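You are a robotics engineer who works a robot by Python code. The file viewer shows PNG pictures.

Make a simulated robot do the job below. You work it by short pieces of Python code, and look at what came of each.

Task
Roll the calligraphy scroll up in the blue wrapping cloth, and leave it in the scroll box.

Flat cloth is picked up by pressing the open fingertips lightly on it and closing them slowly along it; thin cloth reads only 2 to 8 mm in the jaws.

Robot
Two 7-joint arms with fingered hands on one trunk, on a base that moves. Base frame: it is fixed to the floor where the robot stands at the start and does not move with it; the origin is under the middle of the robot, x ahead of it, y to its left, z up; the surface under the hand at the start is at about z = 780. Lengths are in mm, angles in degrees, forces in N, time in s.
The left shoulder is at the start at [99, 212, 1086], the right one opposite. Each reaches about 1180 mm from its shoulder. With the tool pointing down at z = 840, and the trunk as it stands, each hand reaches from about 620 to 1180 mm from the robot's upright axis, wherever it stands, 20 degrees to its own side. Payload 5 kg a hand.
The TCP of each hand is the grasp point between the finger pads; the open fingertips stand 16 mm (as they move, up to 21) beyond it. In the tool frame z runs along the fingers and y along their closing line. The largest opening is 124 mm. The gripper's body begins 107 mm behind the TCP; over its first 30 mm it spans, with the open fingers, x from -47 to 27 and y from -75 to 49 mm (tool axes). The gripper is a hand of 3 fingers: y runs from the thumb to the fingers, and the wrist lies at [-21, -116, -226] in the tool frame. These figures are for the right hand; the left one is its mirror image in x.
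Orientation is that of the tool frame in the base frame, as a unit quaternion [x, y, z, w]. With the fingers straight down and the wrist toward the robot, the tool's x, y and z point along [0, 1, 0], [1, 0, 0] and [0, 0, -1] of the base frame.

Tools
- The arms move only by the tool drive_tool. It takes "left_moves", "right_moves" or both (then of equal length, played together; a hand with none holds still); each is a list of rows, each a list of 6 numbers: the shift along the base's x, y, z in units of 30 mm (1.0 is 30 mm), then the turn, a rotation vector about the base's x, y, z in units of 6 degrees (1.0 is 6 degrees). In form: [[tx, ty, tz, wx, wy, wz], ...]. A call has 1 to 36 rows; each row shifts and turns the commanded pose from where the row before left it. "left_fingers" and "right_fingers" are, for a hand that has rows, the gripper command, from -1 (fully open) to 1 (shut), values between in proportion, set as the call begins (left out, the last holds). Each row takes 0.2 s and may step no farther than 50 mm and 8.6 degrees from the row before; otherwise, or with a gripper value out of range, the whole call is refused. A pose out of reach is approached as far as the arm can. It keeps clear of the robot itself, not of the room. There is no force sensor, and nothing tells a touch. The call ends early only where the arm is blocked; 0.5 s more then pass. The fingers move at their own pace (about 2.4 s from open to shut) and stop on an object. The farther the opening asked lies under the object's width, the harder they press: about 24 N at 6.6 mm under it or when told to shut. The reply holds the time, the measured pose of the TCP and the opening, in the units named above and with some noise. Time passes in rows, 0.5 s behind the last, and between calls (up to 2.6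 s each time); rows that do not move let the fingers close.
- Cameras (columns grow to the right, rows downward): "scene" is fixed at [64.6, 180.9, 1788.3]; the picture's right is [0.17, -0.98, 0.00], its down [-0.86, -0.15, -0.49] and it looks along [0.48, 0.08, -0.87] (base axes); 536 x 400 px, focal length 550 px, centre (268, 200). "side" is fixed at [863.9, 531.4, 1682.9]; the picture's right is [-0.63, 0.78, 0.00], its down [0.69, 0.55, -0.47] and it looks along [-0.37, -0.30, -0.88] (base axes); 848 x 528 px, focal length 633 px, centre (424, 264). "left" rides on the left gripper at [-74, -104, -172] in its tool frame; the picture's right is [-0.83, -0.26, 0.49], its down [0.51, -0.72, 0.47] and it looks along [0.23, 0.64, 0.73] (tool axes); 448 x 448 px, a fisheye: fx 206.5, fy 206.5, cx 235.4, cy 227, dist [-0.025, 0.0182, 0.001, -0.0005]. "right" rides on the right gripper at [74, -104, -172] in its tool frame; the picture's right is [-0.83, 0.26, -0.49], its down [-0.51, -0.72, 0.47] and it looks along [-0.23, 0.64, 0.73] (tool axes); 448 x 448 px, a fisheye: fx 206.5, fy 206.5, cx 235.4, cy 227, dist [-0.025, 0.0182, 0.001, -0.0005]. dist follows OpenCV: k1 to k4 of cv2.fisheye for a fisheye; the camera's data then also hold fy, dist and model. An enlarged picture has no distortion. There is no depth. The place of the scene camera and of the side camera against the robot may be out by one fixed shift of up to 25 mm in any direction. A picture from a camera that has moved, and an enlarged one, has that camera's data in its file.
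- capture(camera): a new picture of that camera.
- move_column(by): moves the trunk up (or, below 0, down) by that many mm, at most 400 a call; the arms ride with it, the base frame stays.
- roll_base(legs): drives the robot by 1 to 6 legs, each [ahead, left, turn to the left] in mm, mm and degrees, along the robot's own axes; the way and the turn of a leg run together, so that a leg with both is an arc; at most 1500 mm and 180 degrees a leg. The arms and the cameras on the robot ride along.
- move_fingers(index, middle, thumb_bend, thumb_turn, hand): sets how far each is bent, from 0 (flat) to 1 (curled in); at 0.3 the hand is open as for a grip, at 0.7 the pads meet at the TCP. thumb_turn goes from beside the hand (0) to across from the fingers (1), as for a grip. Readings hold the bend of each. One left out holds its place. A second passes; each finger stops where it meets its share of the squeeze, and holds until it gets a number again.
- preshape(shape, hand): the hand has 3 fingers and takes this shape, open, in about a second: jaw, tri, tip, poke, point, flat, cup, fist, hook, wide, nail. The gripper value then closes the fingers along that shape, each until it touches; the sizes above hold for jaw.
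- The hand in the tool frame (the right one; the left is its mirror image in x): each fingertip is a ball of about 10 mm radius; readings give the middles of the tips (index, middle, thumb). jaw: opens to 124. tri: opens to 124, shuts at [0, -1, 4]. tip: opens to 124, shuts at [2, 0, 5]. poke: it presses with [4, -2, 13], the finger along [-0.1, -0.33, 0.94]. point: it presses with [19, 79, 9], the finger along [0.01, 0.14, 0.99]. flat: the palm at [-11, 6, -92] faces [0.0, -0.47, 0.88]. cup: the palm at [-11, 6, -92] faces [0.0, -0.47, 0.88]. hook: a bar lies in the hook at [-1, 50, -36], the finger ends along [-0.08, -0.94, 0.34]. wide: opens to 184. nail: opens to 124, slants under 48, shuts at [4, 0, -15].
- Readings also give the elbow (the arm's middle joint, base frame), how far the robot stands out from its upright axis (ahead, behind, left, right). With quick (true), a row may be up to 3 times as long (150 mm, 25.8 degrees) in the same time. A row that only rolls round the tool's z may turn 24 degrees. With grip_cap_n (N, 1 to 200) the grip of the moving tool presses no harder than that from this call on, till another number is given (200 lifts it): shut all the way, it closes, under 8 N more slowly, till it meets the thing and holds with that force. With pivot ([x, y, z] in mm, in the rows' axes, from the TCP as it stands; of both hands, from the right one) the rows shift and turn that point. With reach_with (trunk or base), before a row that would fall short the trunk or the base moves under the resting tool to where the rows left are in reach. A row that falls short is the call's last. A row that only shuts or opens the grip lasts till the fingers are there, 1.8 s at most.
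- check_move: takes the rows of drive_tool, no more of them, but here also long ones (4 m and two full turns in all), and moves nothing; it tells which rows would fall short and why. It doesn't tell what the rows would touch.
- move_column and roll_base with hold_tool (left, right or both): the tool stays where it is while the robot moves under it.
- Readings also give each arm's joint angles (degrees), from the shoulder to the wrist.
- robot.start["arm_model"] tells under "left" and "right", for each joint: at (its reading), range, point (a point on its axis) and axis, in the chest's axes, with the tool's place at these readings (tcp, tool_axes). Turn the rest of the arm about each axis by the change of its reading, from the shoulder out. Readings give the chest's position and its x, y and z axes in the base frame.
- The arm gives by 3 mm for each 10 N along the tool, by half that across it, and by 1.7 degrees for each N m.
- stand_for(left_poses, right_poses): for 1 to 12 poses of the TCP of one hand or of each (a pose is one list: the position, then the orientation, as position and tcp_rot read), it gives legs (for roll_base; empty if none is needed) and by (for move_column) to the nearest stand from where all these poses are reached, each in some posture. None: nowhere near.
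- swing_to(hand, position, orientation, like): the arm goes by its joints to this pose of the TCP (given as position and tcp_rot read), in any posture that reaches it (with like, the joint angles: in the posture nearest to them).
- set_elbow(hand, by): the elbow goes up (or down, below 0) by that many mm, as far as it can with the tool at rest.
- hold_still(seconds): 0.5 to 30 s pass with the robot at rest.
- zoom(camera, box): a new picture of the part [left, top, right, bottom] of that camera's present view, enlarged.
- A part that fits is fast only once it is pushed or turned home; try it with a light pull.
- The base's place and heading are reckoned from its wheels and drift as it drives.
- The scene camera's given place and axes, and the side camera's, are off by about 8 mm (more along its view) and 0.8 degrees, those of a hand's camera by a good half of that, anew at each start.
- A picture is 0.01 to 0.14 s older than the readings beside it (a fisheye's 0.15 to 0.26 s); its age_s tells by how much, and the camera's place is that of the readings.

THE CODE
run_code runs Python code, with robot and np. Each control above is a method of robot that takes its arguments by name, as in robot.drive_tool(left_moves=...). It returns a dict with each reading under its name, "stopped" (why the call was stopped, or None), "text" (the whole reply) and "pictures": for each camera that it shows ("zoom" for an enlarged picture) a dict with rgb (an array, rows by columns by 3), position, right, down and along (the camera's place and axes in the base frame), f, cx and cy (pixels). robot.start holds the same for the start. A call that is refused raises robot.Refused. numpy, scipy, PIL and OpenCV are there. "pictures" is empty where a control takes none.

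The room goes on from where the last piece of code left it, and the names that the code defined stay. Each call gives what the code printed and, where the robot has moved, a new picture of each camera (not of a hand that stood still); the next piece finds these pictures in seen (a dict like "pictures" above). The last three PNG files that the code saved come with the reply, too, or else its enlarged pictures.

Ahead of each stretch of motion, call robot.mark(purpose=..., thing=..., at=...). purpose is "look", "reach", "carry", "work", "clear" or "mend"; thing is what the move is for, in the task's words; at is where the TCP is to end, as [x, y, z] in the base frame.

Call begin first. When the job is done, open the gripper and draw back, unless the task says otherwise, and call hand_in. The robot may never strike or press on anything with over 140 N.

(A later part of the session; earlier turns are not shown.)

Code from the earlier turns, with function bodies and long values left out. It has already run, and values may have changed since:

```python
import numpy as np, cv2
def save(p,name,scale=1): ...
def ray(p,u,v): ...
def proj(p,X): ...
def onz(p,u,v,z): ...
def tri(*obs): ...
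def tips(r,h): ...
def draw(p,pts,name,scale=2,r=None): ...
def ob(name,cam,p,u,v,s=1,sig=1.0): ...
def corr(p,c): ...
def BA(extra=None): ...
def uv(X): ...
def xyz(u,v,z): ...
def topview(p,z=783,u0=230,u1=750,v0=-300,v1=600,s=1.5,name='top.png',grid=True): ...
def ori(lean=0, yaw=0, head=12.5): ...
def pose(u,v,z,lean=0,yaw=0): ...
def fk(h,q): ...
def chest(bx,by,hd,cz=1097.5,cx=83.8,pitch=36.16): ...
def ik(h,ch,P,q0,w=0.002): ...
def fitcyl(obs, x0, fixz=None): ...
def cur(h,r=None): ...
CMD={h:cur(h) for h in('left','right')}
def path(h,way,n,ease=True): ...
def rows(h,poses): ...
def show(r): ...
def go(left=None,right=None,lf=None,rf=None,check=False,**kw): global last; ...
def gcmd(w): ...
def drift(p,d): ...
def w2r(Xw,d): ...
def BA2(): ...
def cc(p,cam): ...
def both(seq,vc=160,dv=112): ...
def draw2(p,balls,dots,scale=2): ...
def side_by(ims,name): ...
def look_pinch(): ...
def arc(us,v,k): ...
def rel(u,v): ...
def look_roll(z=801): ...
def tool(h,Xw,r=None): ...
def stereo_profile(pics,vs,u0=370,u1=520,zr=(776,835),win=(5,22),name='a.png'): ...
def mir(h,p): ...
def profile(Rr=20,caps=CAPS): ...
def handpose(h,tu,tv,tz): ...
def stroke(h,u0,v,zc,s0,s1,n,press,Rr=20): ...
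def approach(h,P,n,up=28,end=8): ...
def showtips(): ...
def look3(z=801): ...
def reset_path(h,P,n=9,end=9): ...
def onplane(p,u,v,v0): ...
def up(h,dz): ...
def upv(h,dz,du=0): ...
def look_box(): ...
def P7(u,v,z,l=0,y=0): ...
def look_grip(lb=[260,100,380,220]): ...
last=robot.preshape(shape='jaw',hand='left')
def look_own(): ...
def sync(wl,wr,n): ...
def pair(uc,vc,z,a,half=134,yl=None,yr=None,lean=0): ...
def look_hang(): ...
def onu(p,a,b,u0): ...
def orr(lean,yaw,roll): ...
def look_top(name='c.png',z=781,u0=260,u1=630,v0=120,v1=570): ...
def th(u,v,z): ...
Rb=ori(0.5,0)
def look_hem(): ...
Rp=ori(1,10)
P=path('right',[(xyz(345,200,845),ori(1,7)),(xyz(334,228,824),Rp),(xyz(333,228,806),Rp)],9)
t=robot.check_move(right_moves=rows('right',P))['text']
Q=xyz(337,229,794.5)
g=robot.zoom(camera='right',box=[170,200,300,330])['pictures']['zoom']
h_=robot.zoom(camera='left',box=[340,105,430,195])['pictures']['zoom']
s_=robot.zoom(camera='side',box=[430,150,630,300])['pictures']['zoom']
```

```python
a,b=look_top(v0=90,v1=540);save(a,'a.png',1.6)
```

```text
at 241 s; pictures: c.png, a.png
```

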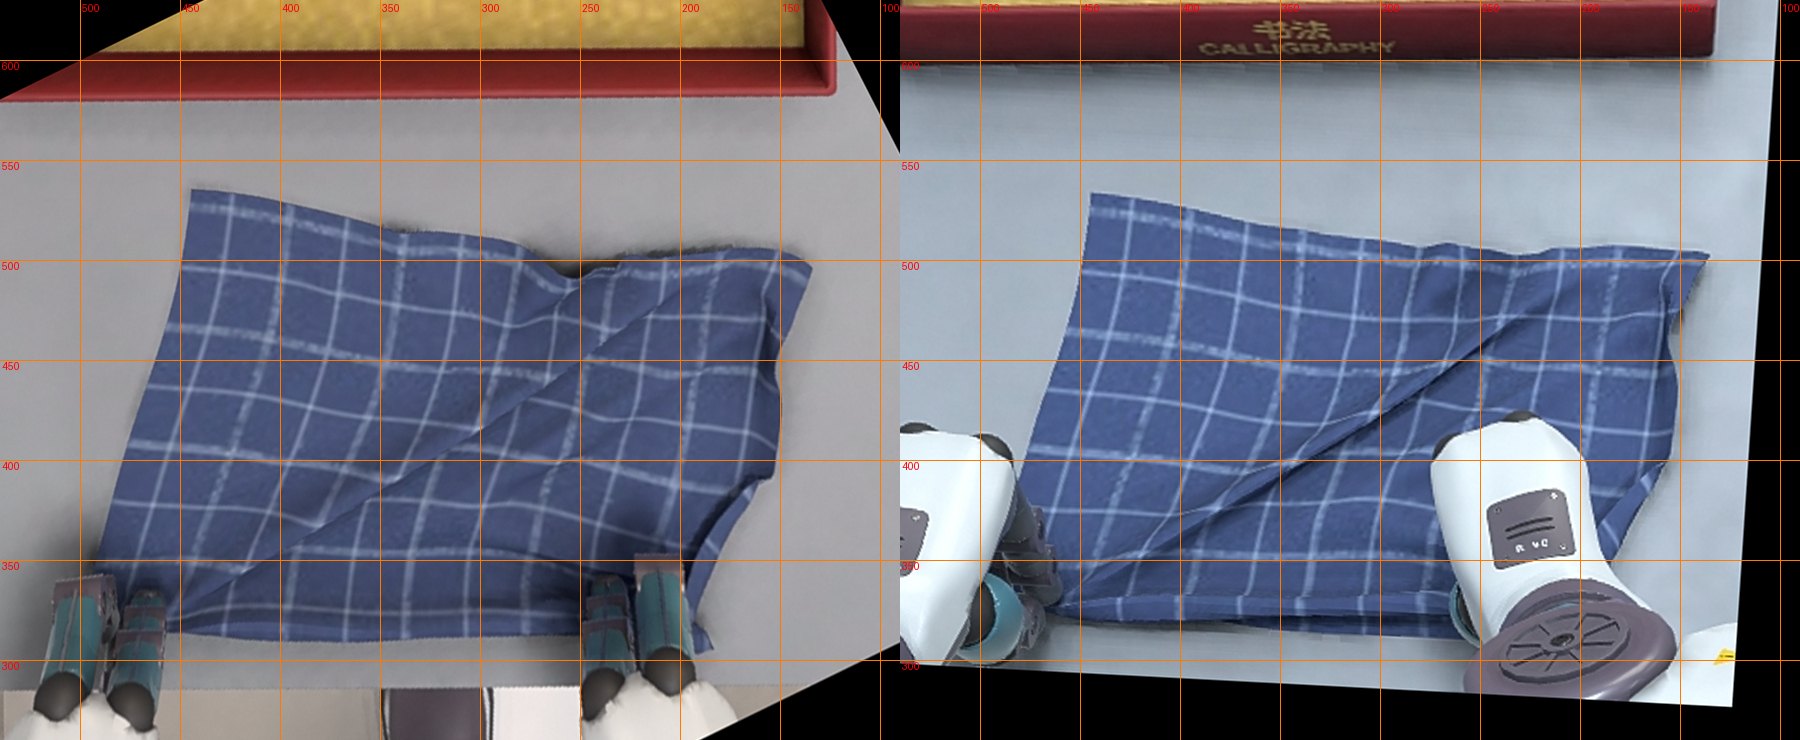

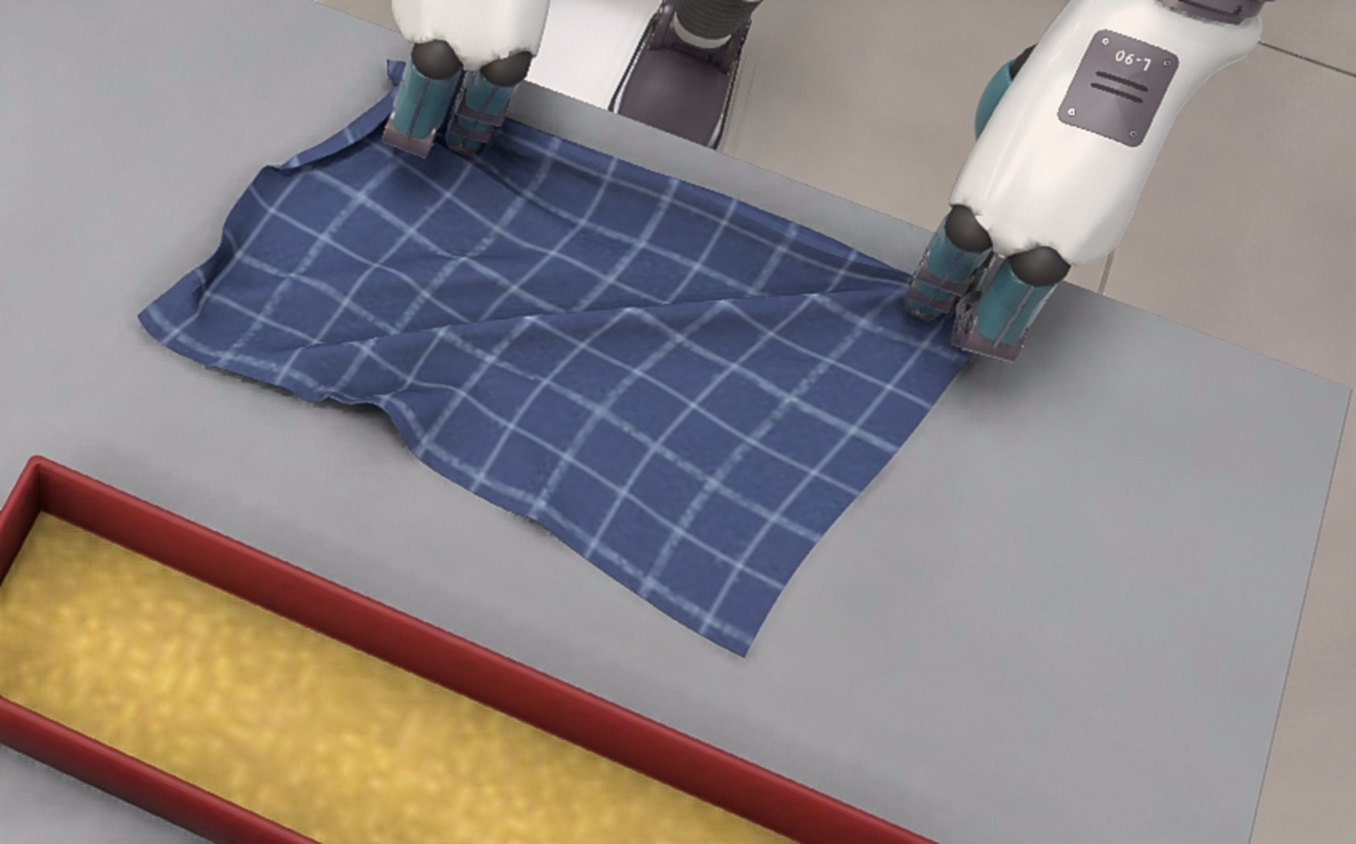

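```python
wl=[(xyz(345,468,850),ori(0,0)),(xyz(430,462,935),ori(0,0)),(xyz(515,461,1005),ori(0,0)),(xyz(560,463,1028),ori(0,0))]
wr=[(xyz(352,225,848),ori(1,8)),(xyz(433,218,930),ori(0,2)),(xyz(516,217,1000),ori(0,-4)),(xyz(560,219,1022),ori(0,-6))]
L,R_=sync(wl,wr,16)
print([round(float(np.linalg.norm(a[0]-b[0])),1) for a,b in zip(L,R_)])
a={'left_moves':rows('left',L),'right_moves':rows('right',R_)}
t=robot.check_move(**a)['text'];print(t)
if t.startswith('every row'):
    robot.mark(purpose='mend',thing='blue wrapping cloth',at=[float(x) for x in R_[-1][0]])
    go(L,R_);showtips()
    e=robot.zoom(camera='side',box=[410,160,710,400])['pictures']['zoom'];save(e,'a.png',1.6)
    f=robot.zoom(camera='scene',box=[10,130,270,325])['pictures']['zoom'];save(f,'b.png',2)
```

```text
[242.5, 242.8, 243.0, 243.3, 243.5, 243.7, 243.8, 244.0, 244.2, 244.2, 244.1, 244.1, 244.1, 244.1, 244.1, 244.1]
every row is in reach
left fingertips at the last pose, as now bent (base frame): [[452.0, 567.0, 1025.0], [446.0, 589.0, 1026.0], [437.0, 573.0, 1026.0]]
right fingertips at the last pose, as now bent (base frame): [[501.0, 341.0, 1015.0], [501.0, 318.0, 1016.0], [486.0, 331.0, 1015.0]]
t 246.4 stopped None
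left uvz [ 560.5  464.3 1030.3] cmd [ 560.  463. 1028.] rot [-0.2  0.  -0.1] w 0.0 bend [0.7, 0.71, 0.7, 1.0] q [-32.5, 134.0, 77.9, 87.0, 79.8, -66.5, 44.2]
right uvz [ 559.1  217.9 1020.3] cmd [ 560.  219. 1022.] rot [-0.1  0.1 -6. ] w 0.2 bend [0.7, 0.72, 0.7, 1.0] q [150.7, 20.9, -108.3, 82.2, 79.5, -69.7, 70.4]
left tips [[564.3, 458.0, 1025.1], [562.3, 480.6, 1025.1], [550.5, 465.9, 1026.5]] [[-6.3, 3.8, 5.2], [16.3, 1.8, 5.2], [1.6, -10.0, 3.8]]
right tips [[563.2, 224.4, 1014.8], [559.0, 202.7, 1016.7], [545.9, 217.5, 1015.8]] [[6.9, 3.4, 5.5], [-15.2, 1.5, 3.6], [-1.8, -13.1, 4.5]]
at 247 s; pictures: scene, right, left, side, a.png, b.png
```

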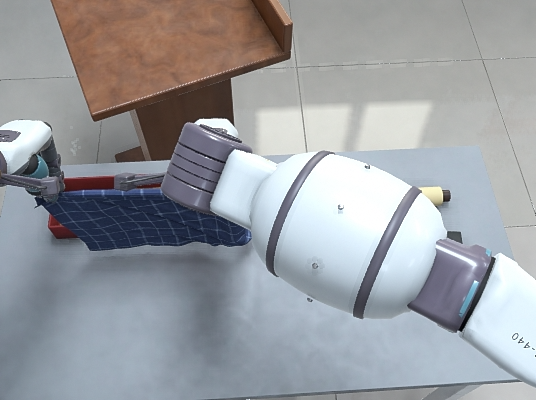

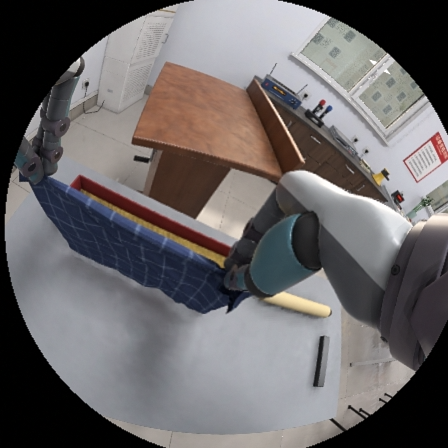

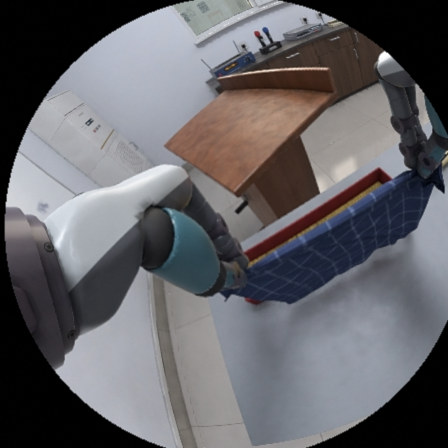

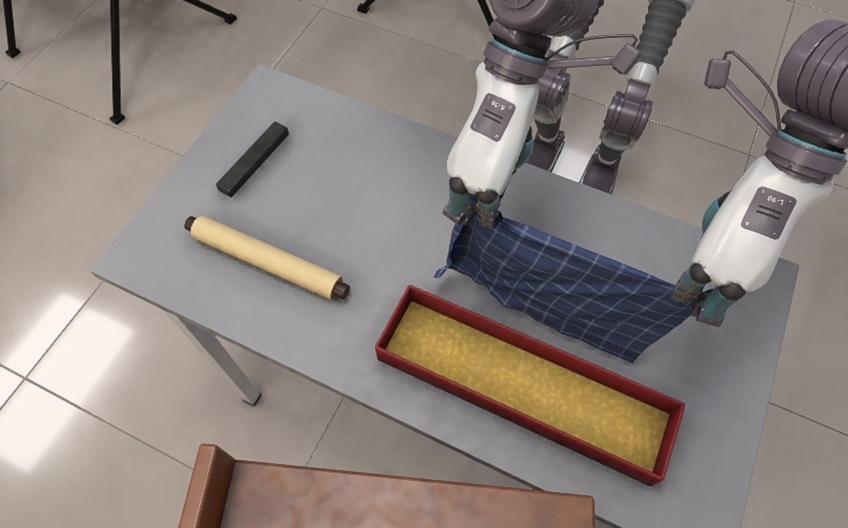

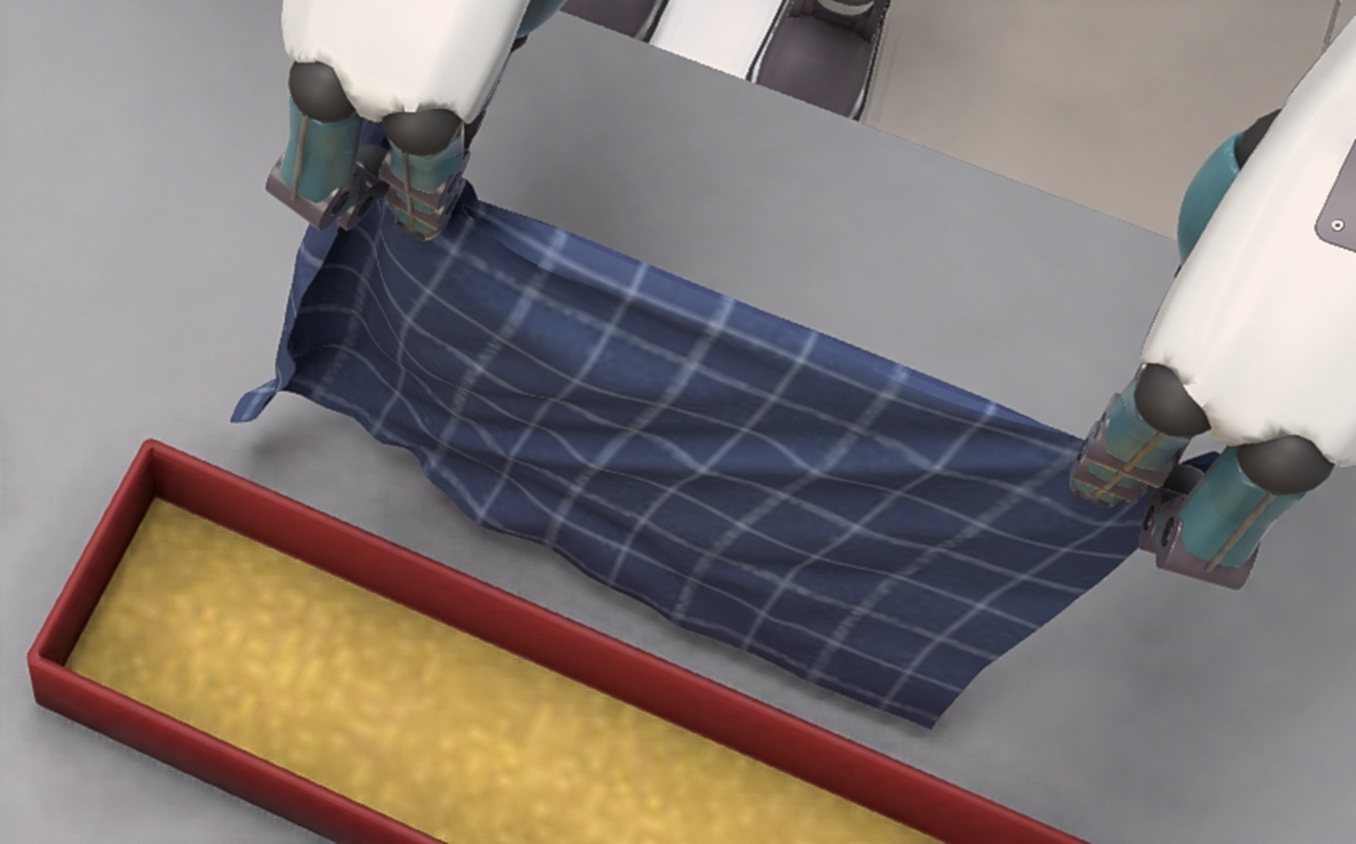

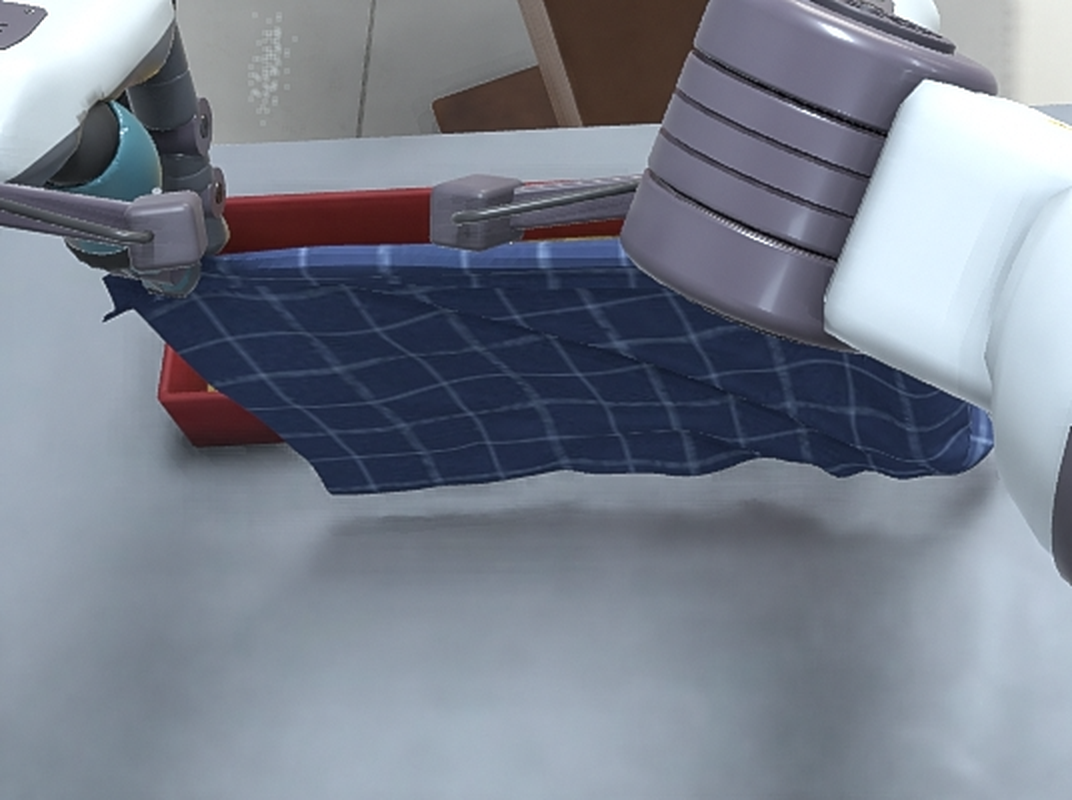

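```python
E=cc(e,'side');F=cc(f,'scene')
X,r=tri((E,934/1.6,728/1.6),(F,331/2,493/2));print('far-left',uv(X),r)
g=robot.zoom(camera='right',box=[150,230,280,360])['pictures']['zoom'];h_=robot.zoom(camera='left',box=[350,150,448,248])['pictures']['zoom']
side_by([draw2(h_,[],[],1.8),draw2(g,[],[],1.8)],'b.png')
s_=robot.zoom(camera='side',box=[410,200,550,320])['pictures']['zoom'];save(s_,'a.png',1.6)
for z in (800,820,840): print(z,uv(onz(E,233/1.6,421/1.6,z)),uv(onz(E,288/1.6,390/1.6,z)))
```

```text
far-left [564.7 470.  792.7] [0.4, 0.4]
800 [567.2 156.2 800. ] [543.2 171.1 800. ]
820 [576.4 160.3 820. ] [552.9 174.9 820. ]
840 [585.6 164.5 840. ] [562.7 178.7 840. ]
at 251 s; pictures: b.png, a.png
```

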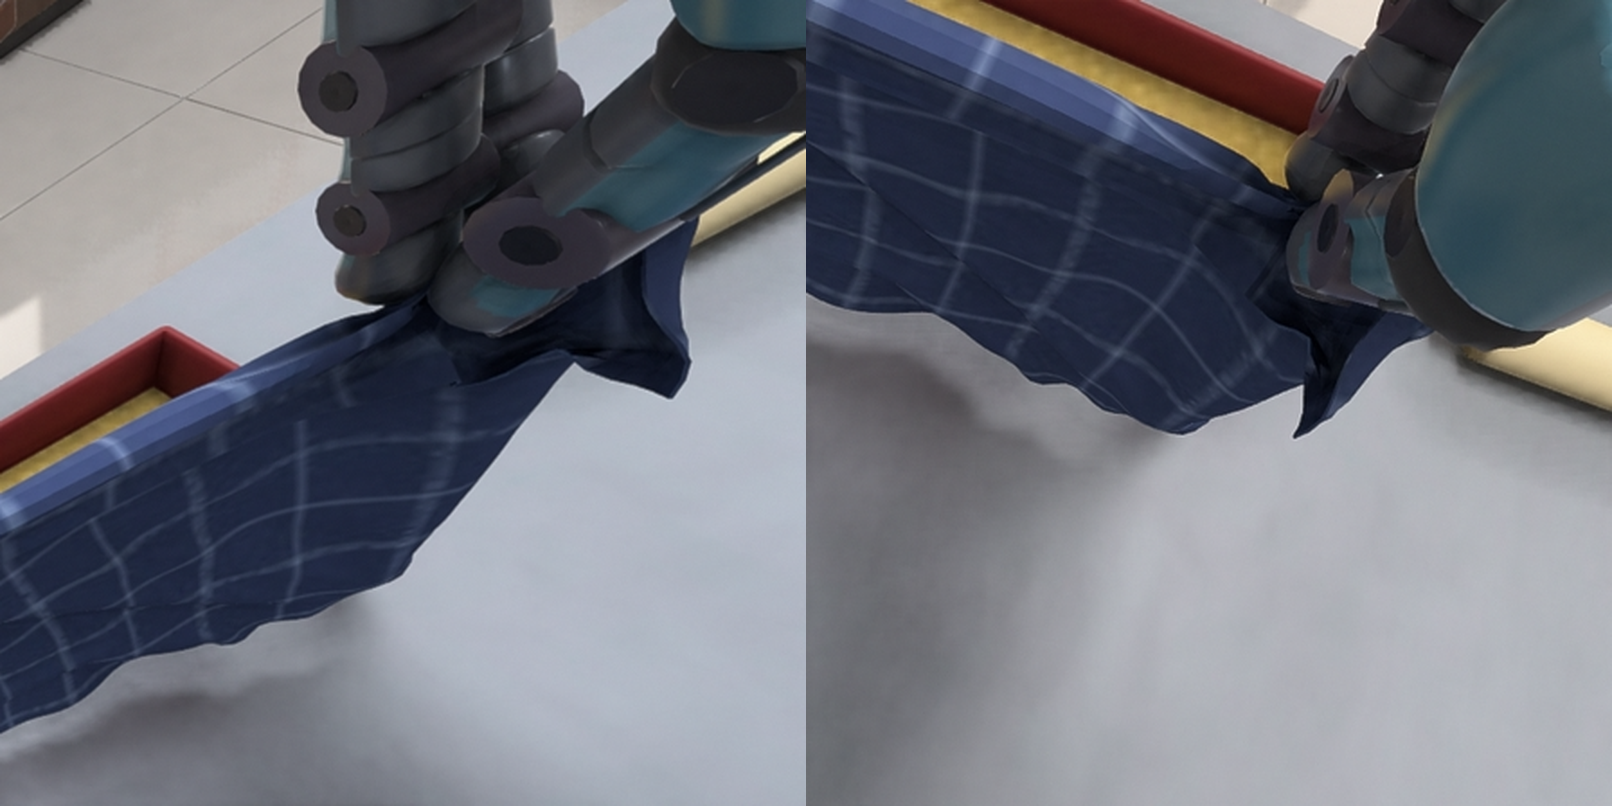

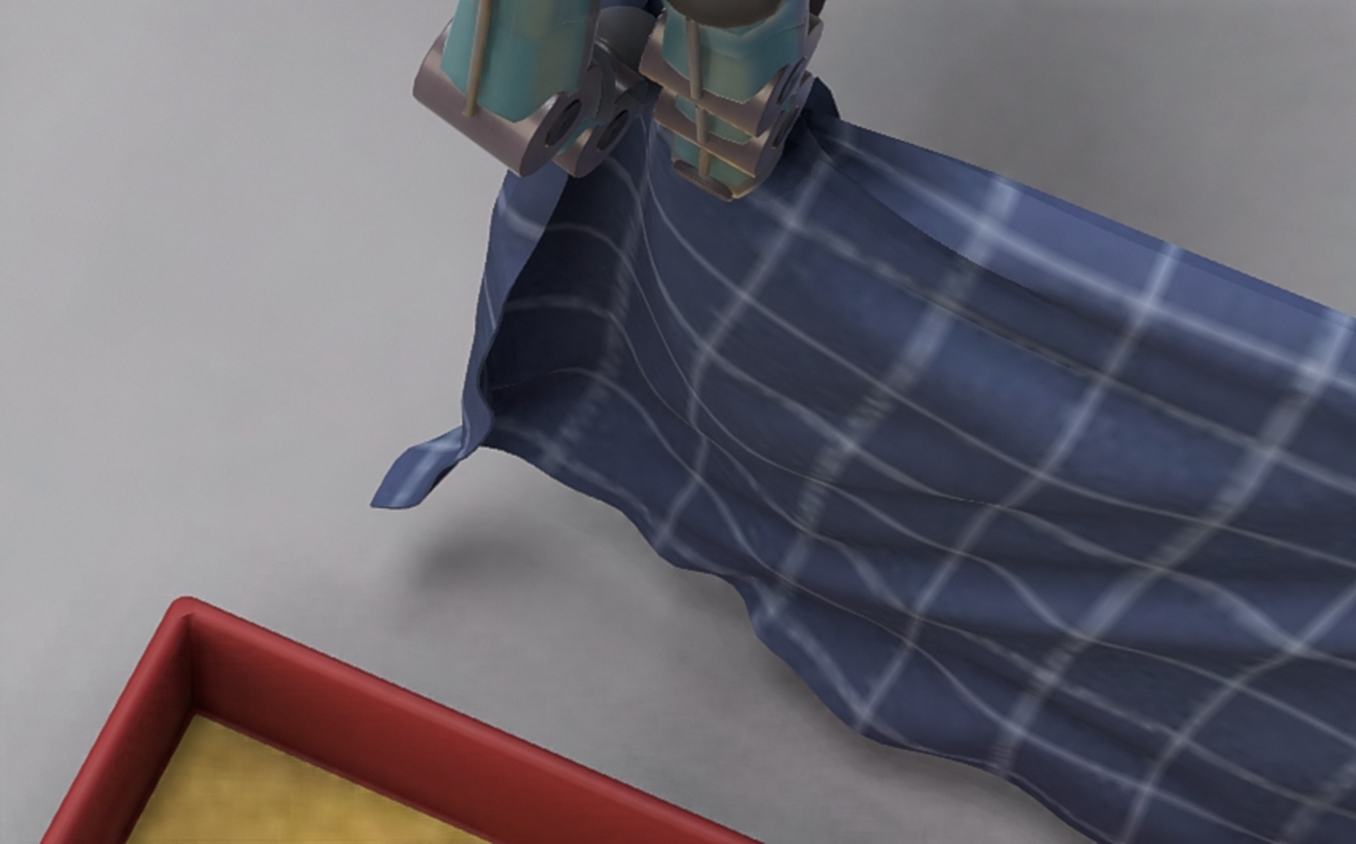

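```python
wl=[(xyz(545,463,1010),ori(0,0)),(xyz(500,463,978),ori(0,0)),(xyz(440,461,922),ori(0,0)),(xyz(380,458,860),ori(0,0)),(xyz(338,456,818),ori(0,0))]
wr=[(xyz(545,219,1000),ori(0,-6)),(xyz(502,219,968),ori(0,-5)),(xyz(443,217,914),ori(0,-3)),(xyz(383,214,856),ori(0,0)),(xyz(342,212,817),ori(0,3))]
L,R_=sync(wl,wr,16)
a={'left_moves':rows('left',L),'right_moves':rows('right',R_)}
t=robot.check_move(**a)['text'];print(t)
if t.startswith('every row'):
    robot.mark(purpose='mend',thing='blue wrapping cloth',at=[float(x) for x in R_[-1][0]])
    go(L,R_)
    a,b=look_top(v0=90,v1=540);save(a,'a.png',1.6)
```

```text
every row is in reach
left fingertips at the last pose, as now bent (base frame): [[237.0, 512.0, 815.0], [231.0, 534.0, 815.0], [222.0, 518.0, 816.0]]
right fingertips at the last pose, as now bent (base frame): [[288.0, 287.0, 810.0], [293.0, 265.0, 811.0], [275.0, 275.0, 810.0]]
t 257.4 stopped None
left uvz [337.4 456.5 821. ] cmd [338. 456. 818.] rot [ 0.   0.2 -0.1] w 0.0 bend [0.7, 0.71, 0.7, 1.0] q [-39.6, 115.3, 68.2, 126.8, 54.0, -64.2, 72.5]
right uvz [342.7 210.5 814.8] cmd [342. 212. 817.] rot [-0.1  0.3  2.9] w 0.2 bend [0.7, 0.72, 0.7, 1.0] q [145.9, 30.7, -117.8, 121.3, 56.1, -66.9, 98.5]
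at 257 s; pictures: scene, right, left, side, c.png, a.png
```

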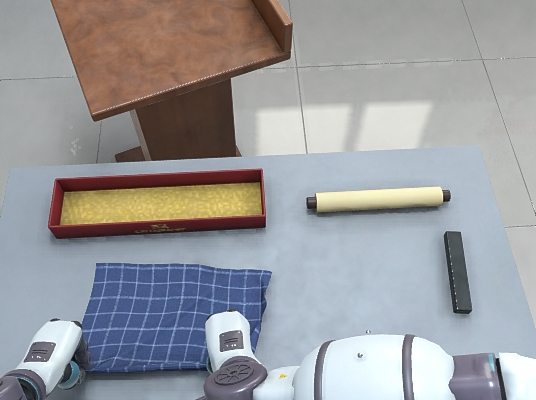

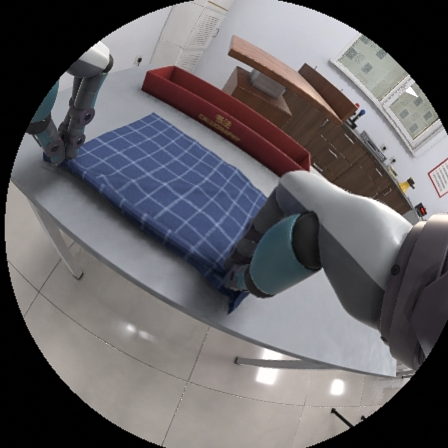

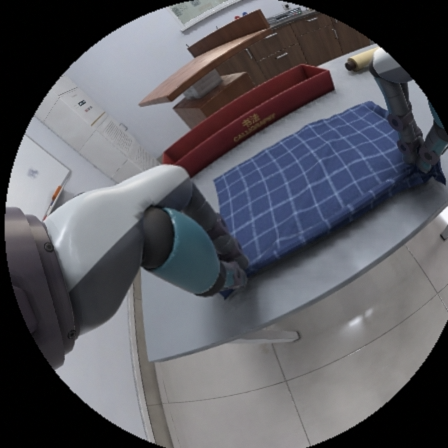

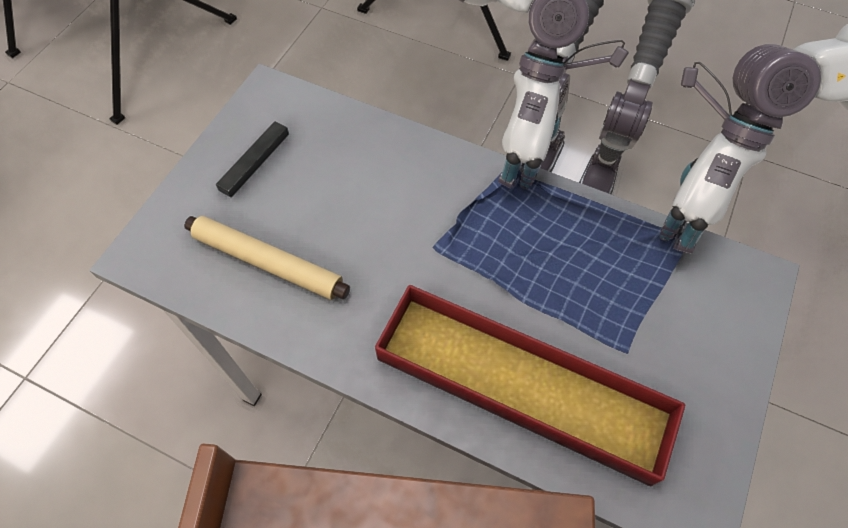

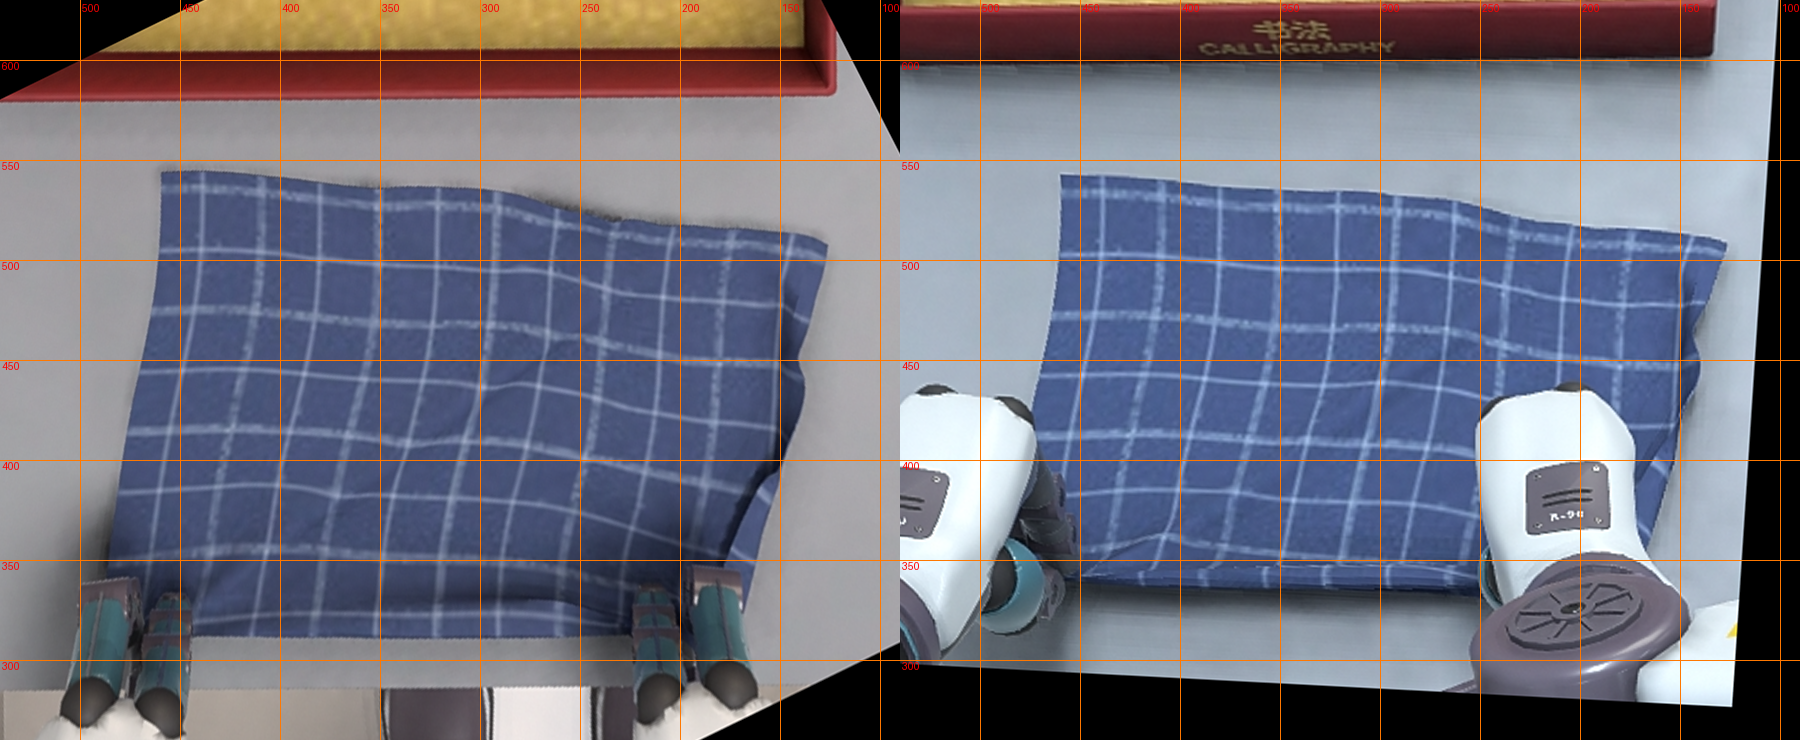

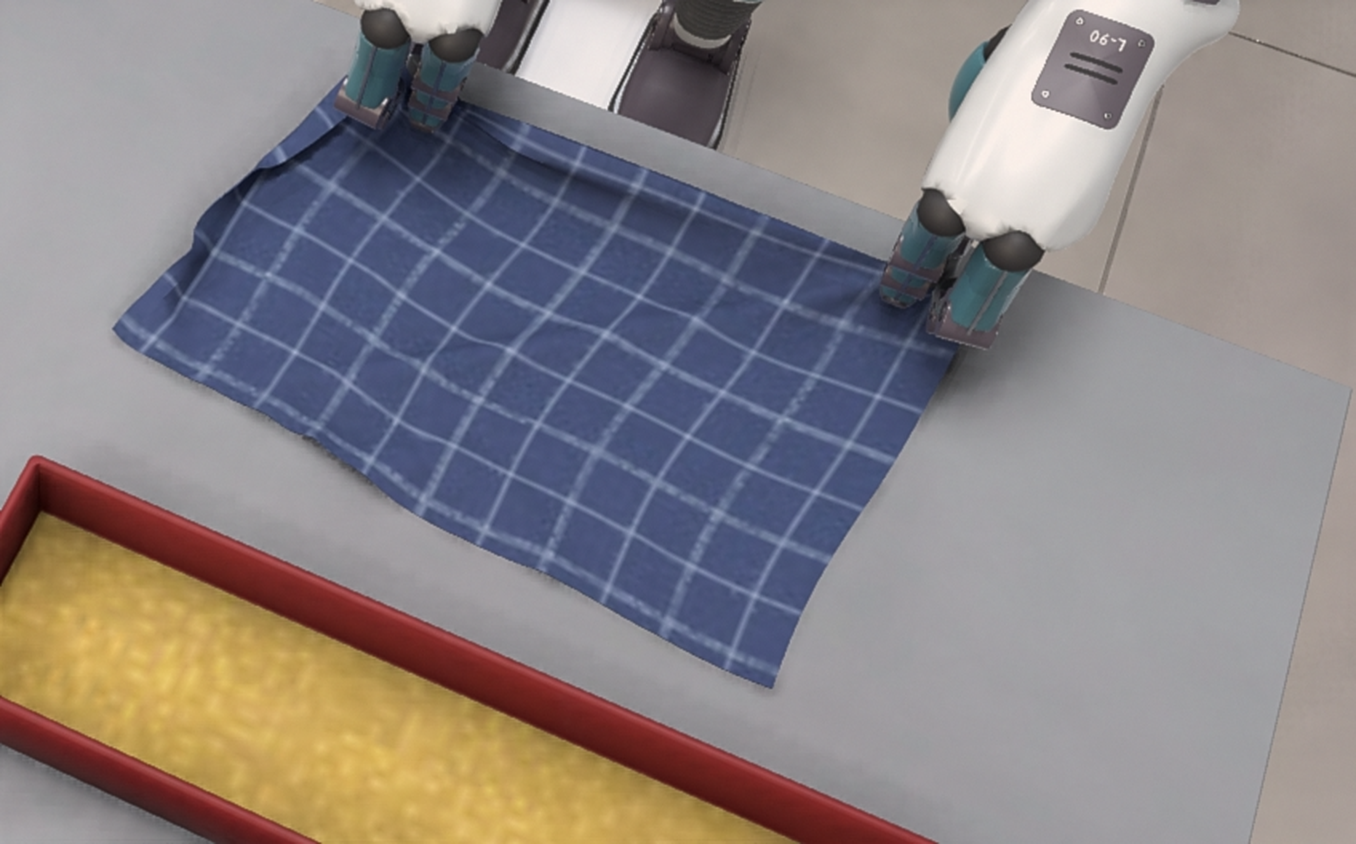

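```python
wl=[(xyz(320,443,808),ori(0,2)),(xyz(309,433,801),ori(0,4))]
wr=[(xyz(344,200,806),ori(0,6)),(xyz(346,191,797),ori(1,8))]
L,R_=sync(wl,wr,7)
print([round(float(np.linalg.norm(a[0]-b[0])),1) for a,b in zip(L,R_)])
a={'left_moves':rows('left',L),'right_moves':rows('right',R_)}
t=robot.check_move(**a)['text'];print(t)
if t.startswith('every row'):
    robot.mark(purpose='mend',thing='blue wrapping cloth',at=[float(x) for x in R_[-1][0]])
    go(L,R_);showtips()
    a,b=look_top(v0=70,v1=520)
    S1=robot.zoom(camera='side',box=[170,190,370,315])['pictures']['zoom'];save(S1,'a.png',1.5)
    S2=robot.zoom(camera='scene',box=[295,140,465,265])['pictures']['zoom'];save(S2,'b.png',2)
```

```text
[244.0, 244.0, 244.0, 244.2, 244.4, 244.7, 244.8]
every row is in reach
left fingertips at the last pose, as now bent (base frame): [[215.0, 484.0, 798.0], [206.0, 505.0, 798.0], [199.0, 489.0, 799.0]]
right fingertips at the last pose, as now bent (base frame): [[296.0, 268.0, 790.0], [302.0, 246.0, 791.0], [284.0, 255.0, 789.0]]
t 260.5 stopped None
left uvz [308.7 434.1 804.9] cmd [309. 433. 801.] rot [-0.3  0.   3.6] w 0.0 bend [0.7, 0.71, 0.7, 1.0] q [-41.0, 117.1, 67.2, 131.2, 49.3, -68.7, 82.5]
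right uvz [345.8 191.6 797.4] cmd [346. 191. 797.] rot [-0.2 -0.9  7.9] w 0.2 bend [0.7, 0.72, 0.7, 1.0] q [144.4, 34.0, -119.3, 122.2, 51.4, -63.0, 94.3]
left tips [[312.9, 428.0, 799.7], [309.4, 450.4, 799.6], [298.6, 435.0, 801.1]] [[-6.3, 3.8, 5.2], [16.3, 1.8, 5.2], [1.6, -10.0, 3.8]]
right tips [[348.3, 198.9, 791.9], [349.4, 176.7, 793.9], [333.1, 188.0, 792.7]] [[6.9, 3.4, 5.5], [-15.2, 1.5, 3.6], [-1.8, -13.1, 4.5]]
at 261 s; pictures: scene, right, left, side, c.png, a.png, b.png
```

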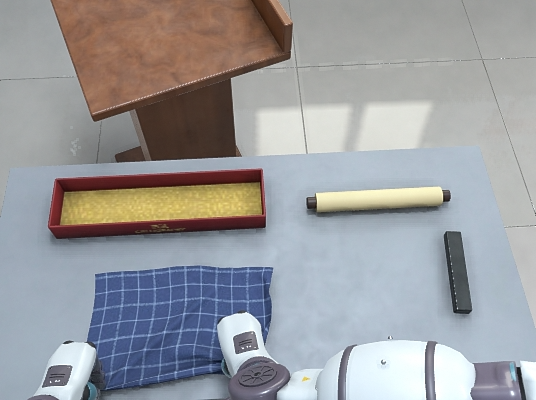

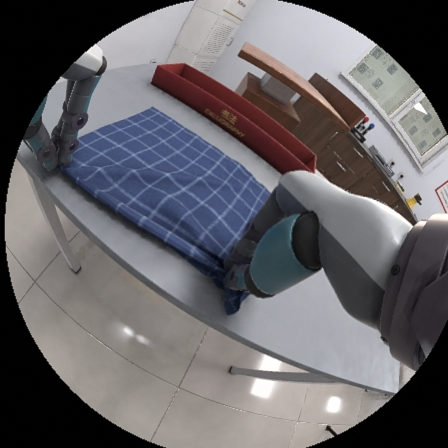

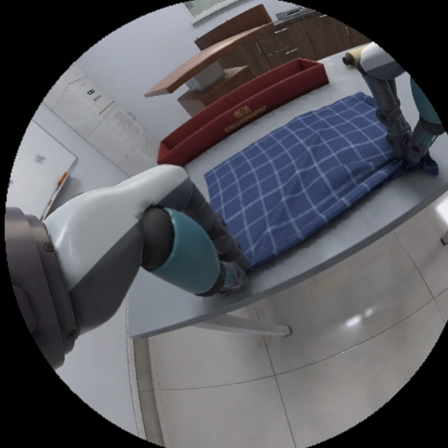

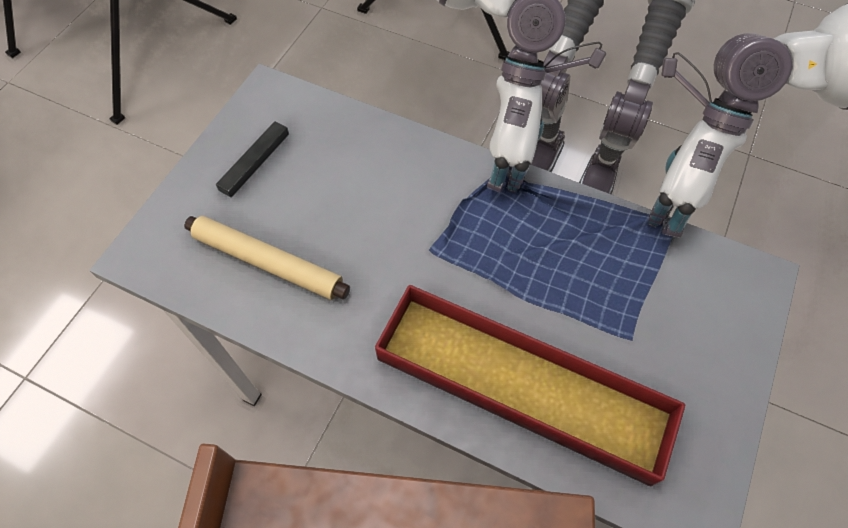

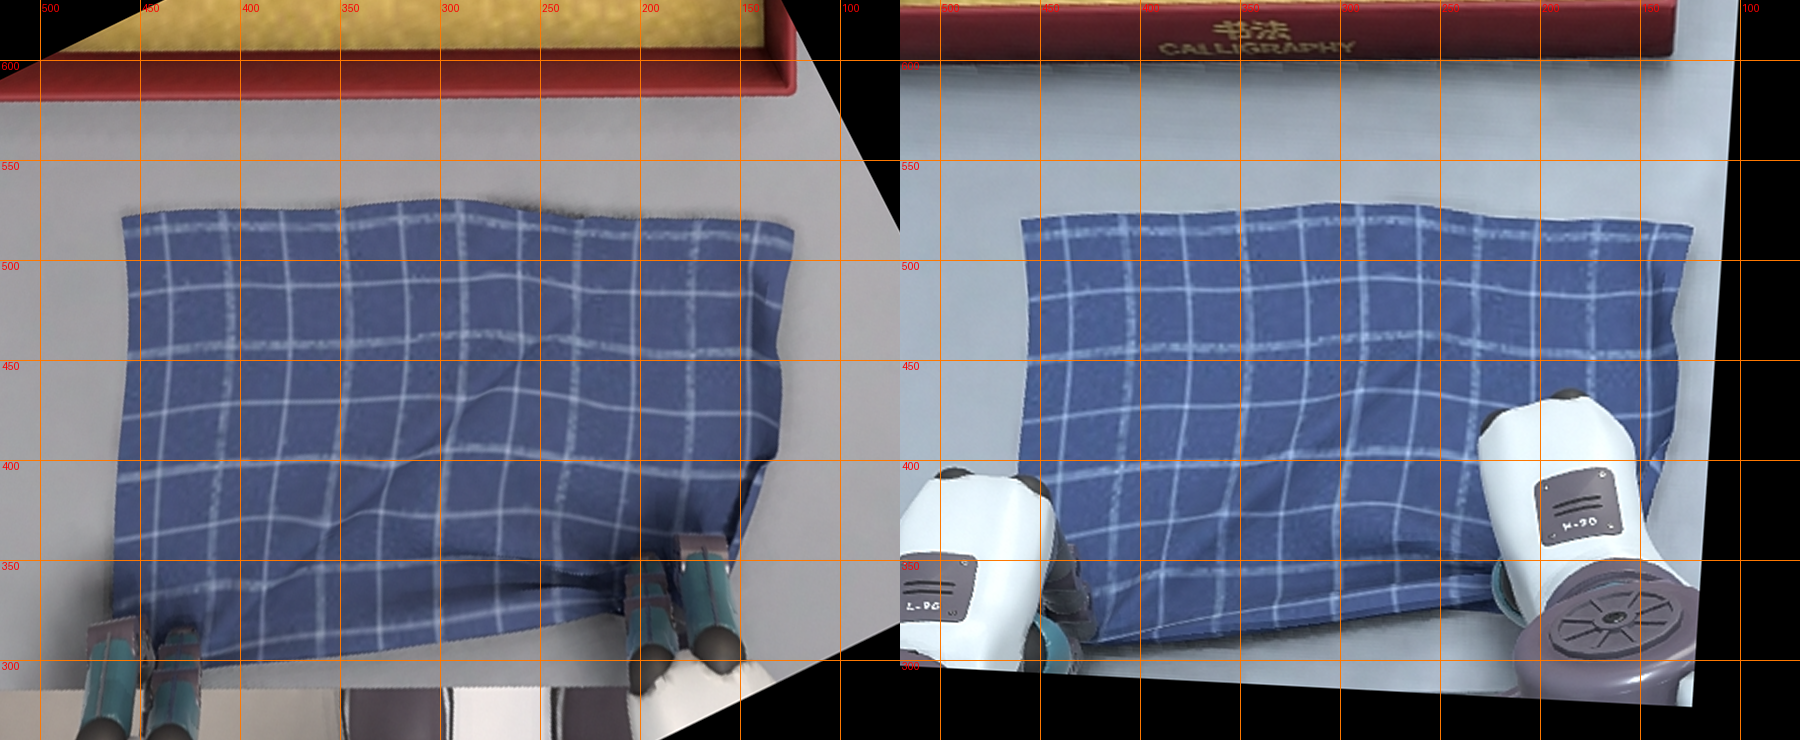

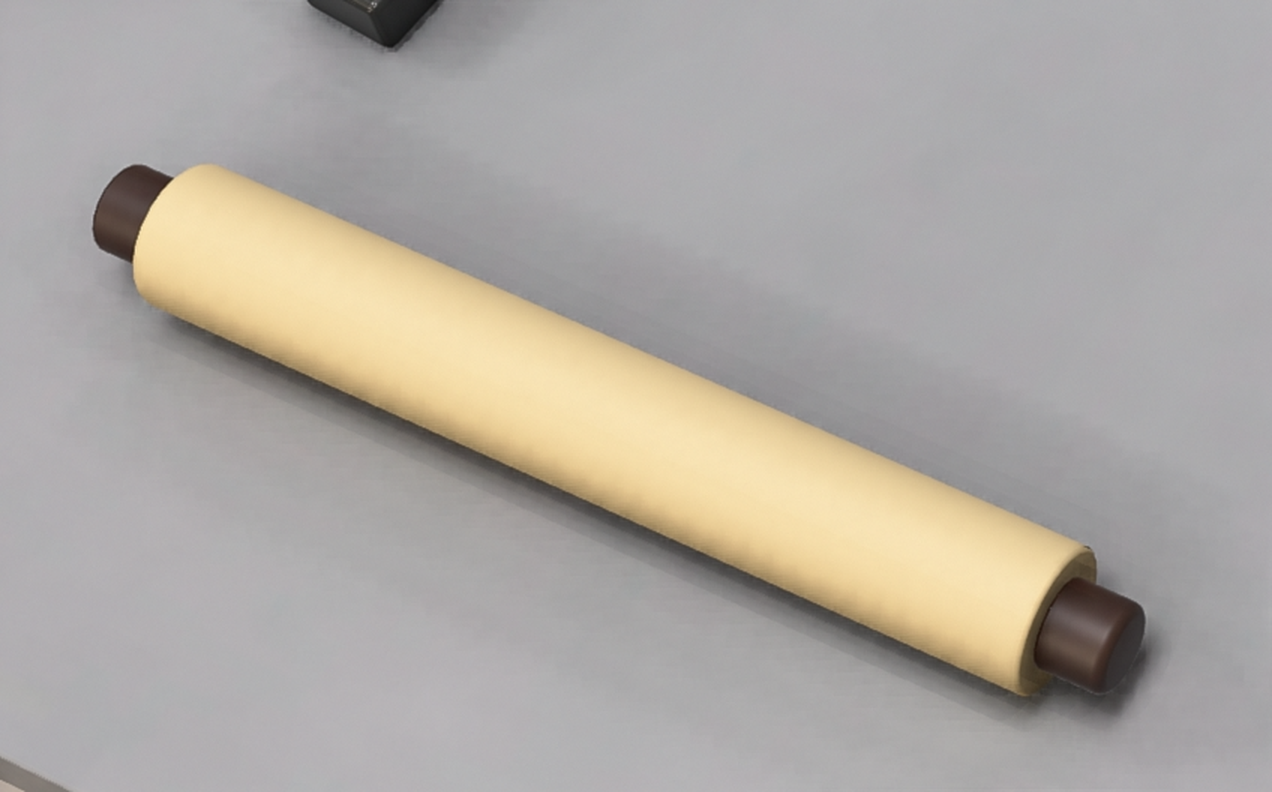

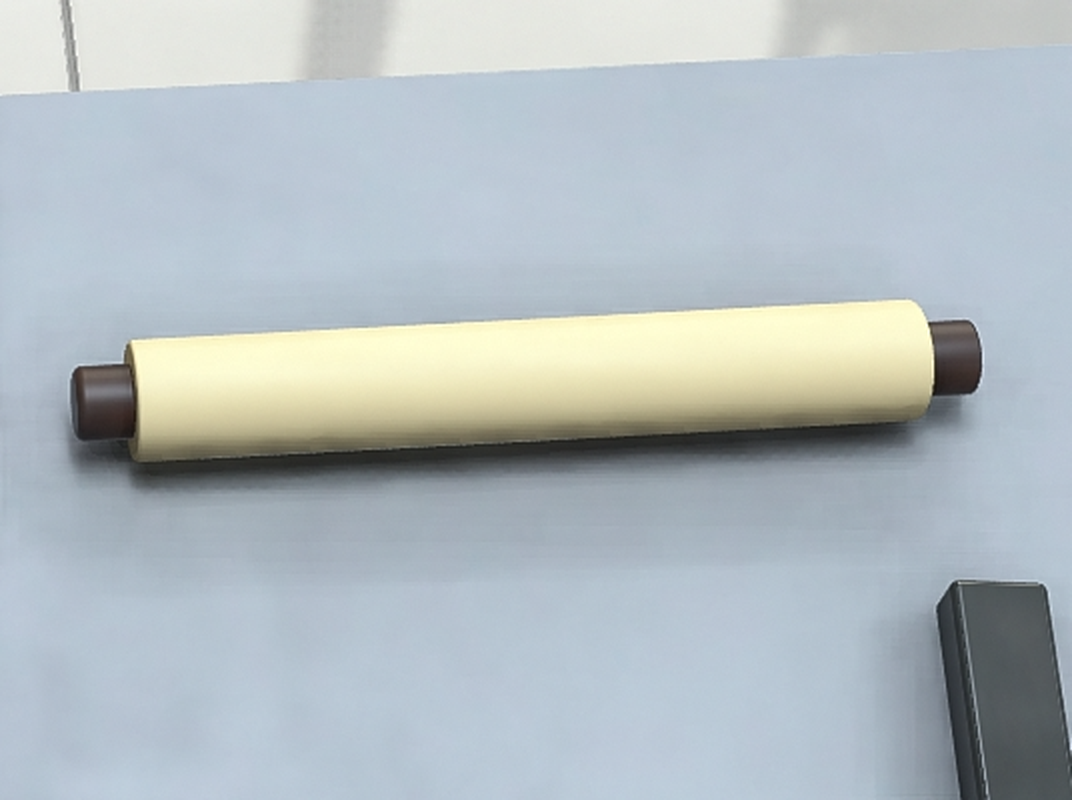

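```python
A=cc(S1,'side');B=cc(S2,'scene')
def edges(p,cols,thr=18):
    im=np.asarray(p['rgb']).astype(float);m=(im[...,0]-im[...,2])>thr
    out=[]
    for c in cols:
        r=np.where(m[:,c]&(im[:,c,0]>90))[0]
        if len(r)>10: out+=[(p,c+.5,r.min()),(p,c+.5,r.max()+1)]
    return out
oa=edges(A,range(170,660,40));ob=edges(B,range(85,440,30),thr=5)
print([(o[1],o[2]) for o in oa][:6],[(o[1],o[2]) for o in ob][:6])
for obs,fz in((oa+ob,None),(oa,799.5),(ob,799.5)):
    x,res=fitcyl(obs,[645,0,800,19,-92],fixz=fz);print(x.round(3),np.abs(res).max().round(2))
print('ends',uv(onz(A,1131/1.5,648/1.5,799.5)),uv(onz(B,79/2,403/2,799.5)),uv(onz(A,1063/1.5,622/1.5,799.5)),uv(onz(B,131/2,402/2,799.5)),uv(onz(B,917/2,359/2,799.5)))
```

```text
[(170.5, np.int64(121)), (170.5, np.int64(235)), (210.5, np.int64(138)), (210.5, np.int64(253)), (250.5, np.int64(156)), (250.5, np.int64(271))] [(85.5, np.int64(7)), (85.5, np.int64(230)), (115.5, np.int64(167)), (115.5, np.int64(229)), (145.5, np.int64(35)), (145.5, np.int64(227))]
[662.8  -0.  849.5  34.3] 43.7
[645.   -0.  799.5  19.5] 0.16
[684.    0.3 801.2  48.1] 45.95
ends [642.3  50.3 799.5] [643.4  48.2 799.5] [643.4  32.4 799.5] [643.   31.7 799.5] [ 646.4 -220.2  799.5]
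at 261 s; pictures: none, as the robot has not moved
```

```python
Rp=ori(1,8)
P=[(xyz(u,v,z),Rp) for u,v,z in [(342,190.5,796),(336,189.6,796),(332,189,796.5),(331,189,801),(333,187,815)]]
robot.mark(purpose='clear',thing='blue wrapping cloth',at=[float(x) for x in P[-1][0]])
go(right=P,rf=gcmd(36))
Rg=ori(0,-0.2)
P=path('right',[(xyz(370,160,862),ori(0,6)),(xyz(560,-10,885),ori(0,1)),(xyz(645,-88,858),Rg),(xyz(650,-92,832),Rg)],17)
t=robot.check_move(right_moves=rows('right',P))['text'];print(t)
if t.startswith('every row'):
    robot.mark(purpose='reach',thing='calligraphy scroll',at=[float(x) for x in xyz(650,-92,796.5)])
    go(right=P,rf=gcmd(68));showtips()
    a,b=look_top(v0=70,v1=520);save(a,'a.png',1.6)
    TT=tips(last,'right');G=[np.r_[t[:2],781] for t in TT]
    g=robot.zoom(camera='right',box=[130,180,330,380])['pictures']['zoom'];h_=robot.zoom(camera='left',box=[330,100,440,210])['pictures']['zoom']
    AX=[xyz(645,v,799.5) for v in(-220,-94,32)]
    side_by([draw2(cc(h_,'left'),[],[],1.8),draw2(cc(g,'right'),TT,G+AX,1.8)],'b.png')
```

```text
t 262.0 stopped None
left uvz [310.7 433.4 803.6] cmd [309. 433. 801.] rot [-0.2  0.1  3.6] w 0.0 bend [0.7, 0.71, 0.7, 1.0] q [-42.1, 117.0, 68.0, 131.1, 49.0, -68.9, 82.3]
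right uvz [332.2 186.1 813.7] cmd [333. 187. 815.] rot [-0.  -0.9  8.2] w 36.0 bend [0.58, 0.58, 0.58, 1.0] q [145.9, 35.2, -119.3, 124.4, 52.1, -63.4, 94.2]
every row is in reach
right fingertips at the last pose, as now bent (base frame): [[679.0, 65.0, 825.0], [684.0, 41.0, 825.0], [625.0, 44.0, 826.0]]
t 265.9 stopped None
left uvz [310.8 433.2 803.7] cmd [309. 433. 801.] rot [-0.2  0.1  3.6] w 0.0 bend [0.7, 0.71, 0.7, 1.0] q [-42.6, 117.0, 68.4, 131.0, 48.9, -69.0, 82.2]
right uvz [649.6 -92.8 829.5] cmd [650. -92. 832.] rot [-0.3  0.  -0.2] w 65.2 bend [0.48, 0.48, 0.49, 1.0] q [136.9, 39.6, -113.9, 70.4, 80.8, -45.8, 39.0]
left tips [[315.0, 427.1, 798.5], [311.6, 449.6, 798.4], [300.7, 434.1, 799.9]] [[-6.3, 3.8, 5.2], [16.3, 1.8, 5.2], [1.6, -10.0, 3.8]]
right tips [[693.6, -83.9, 824.3], [693.1, -107.8, 824.2], [603.7, -92.5, 825.8]] [[9.1, 44.0, 5.1], [-14.8, 43.5, 5.4], [0.2, -45.9, 3.7]]
at 266 s; pictures: scene, right, side, c.png, a.png, b.png
```

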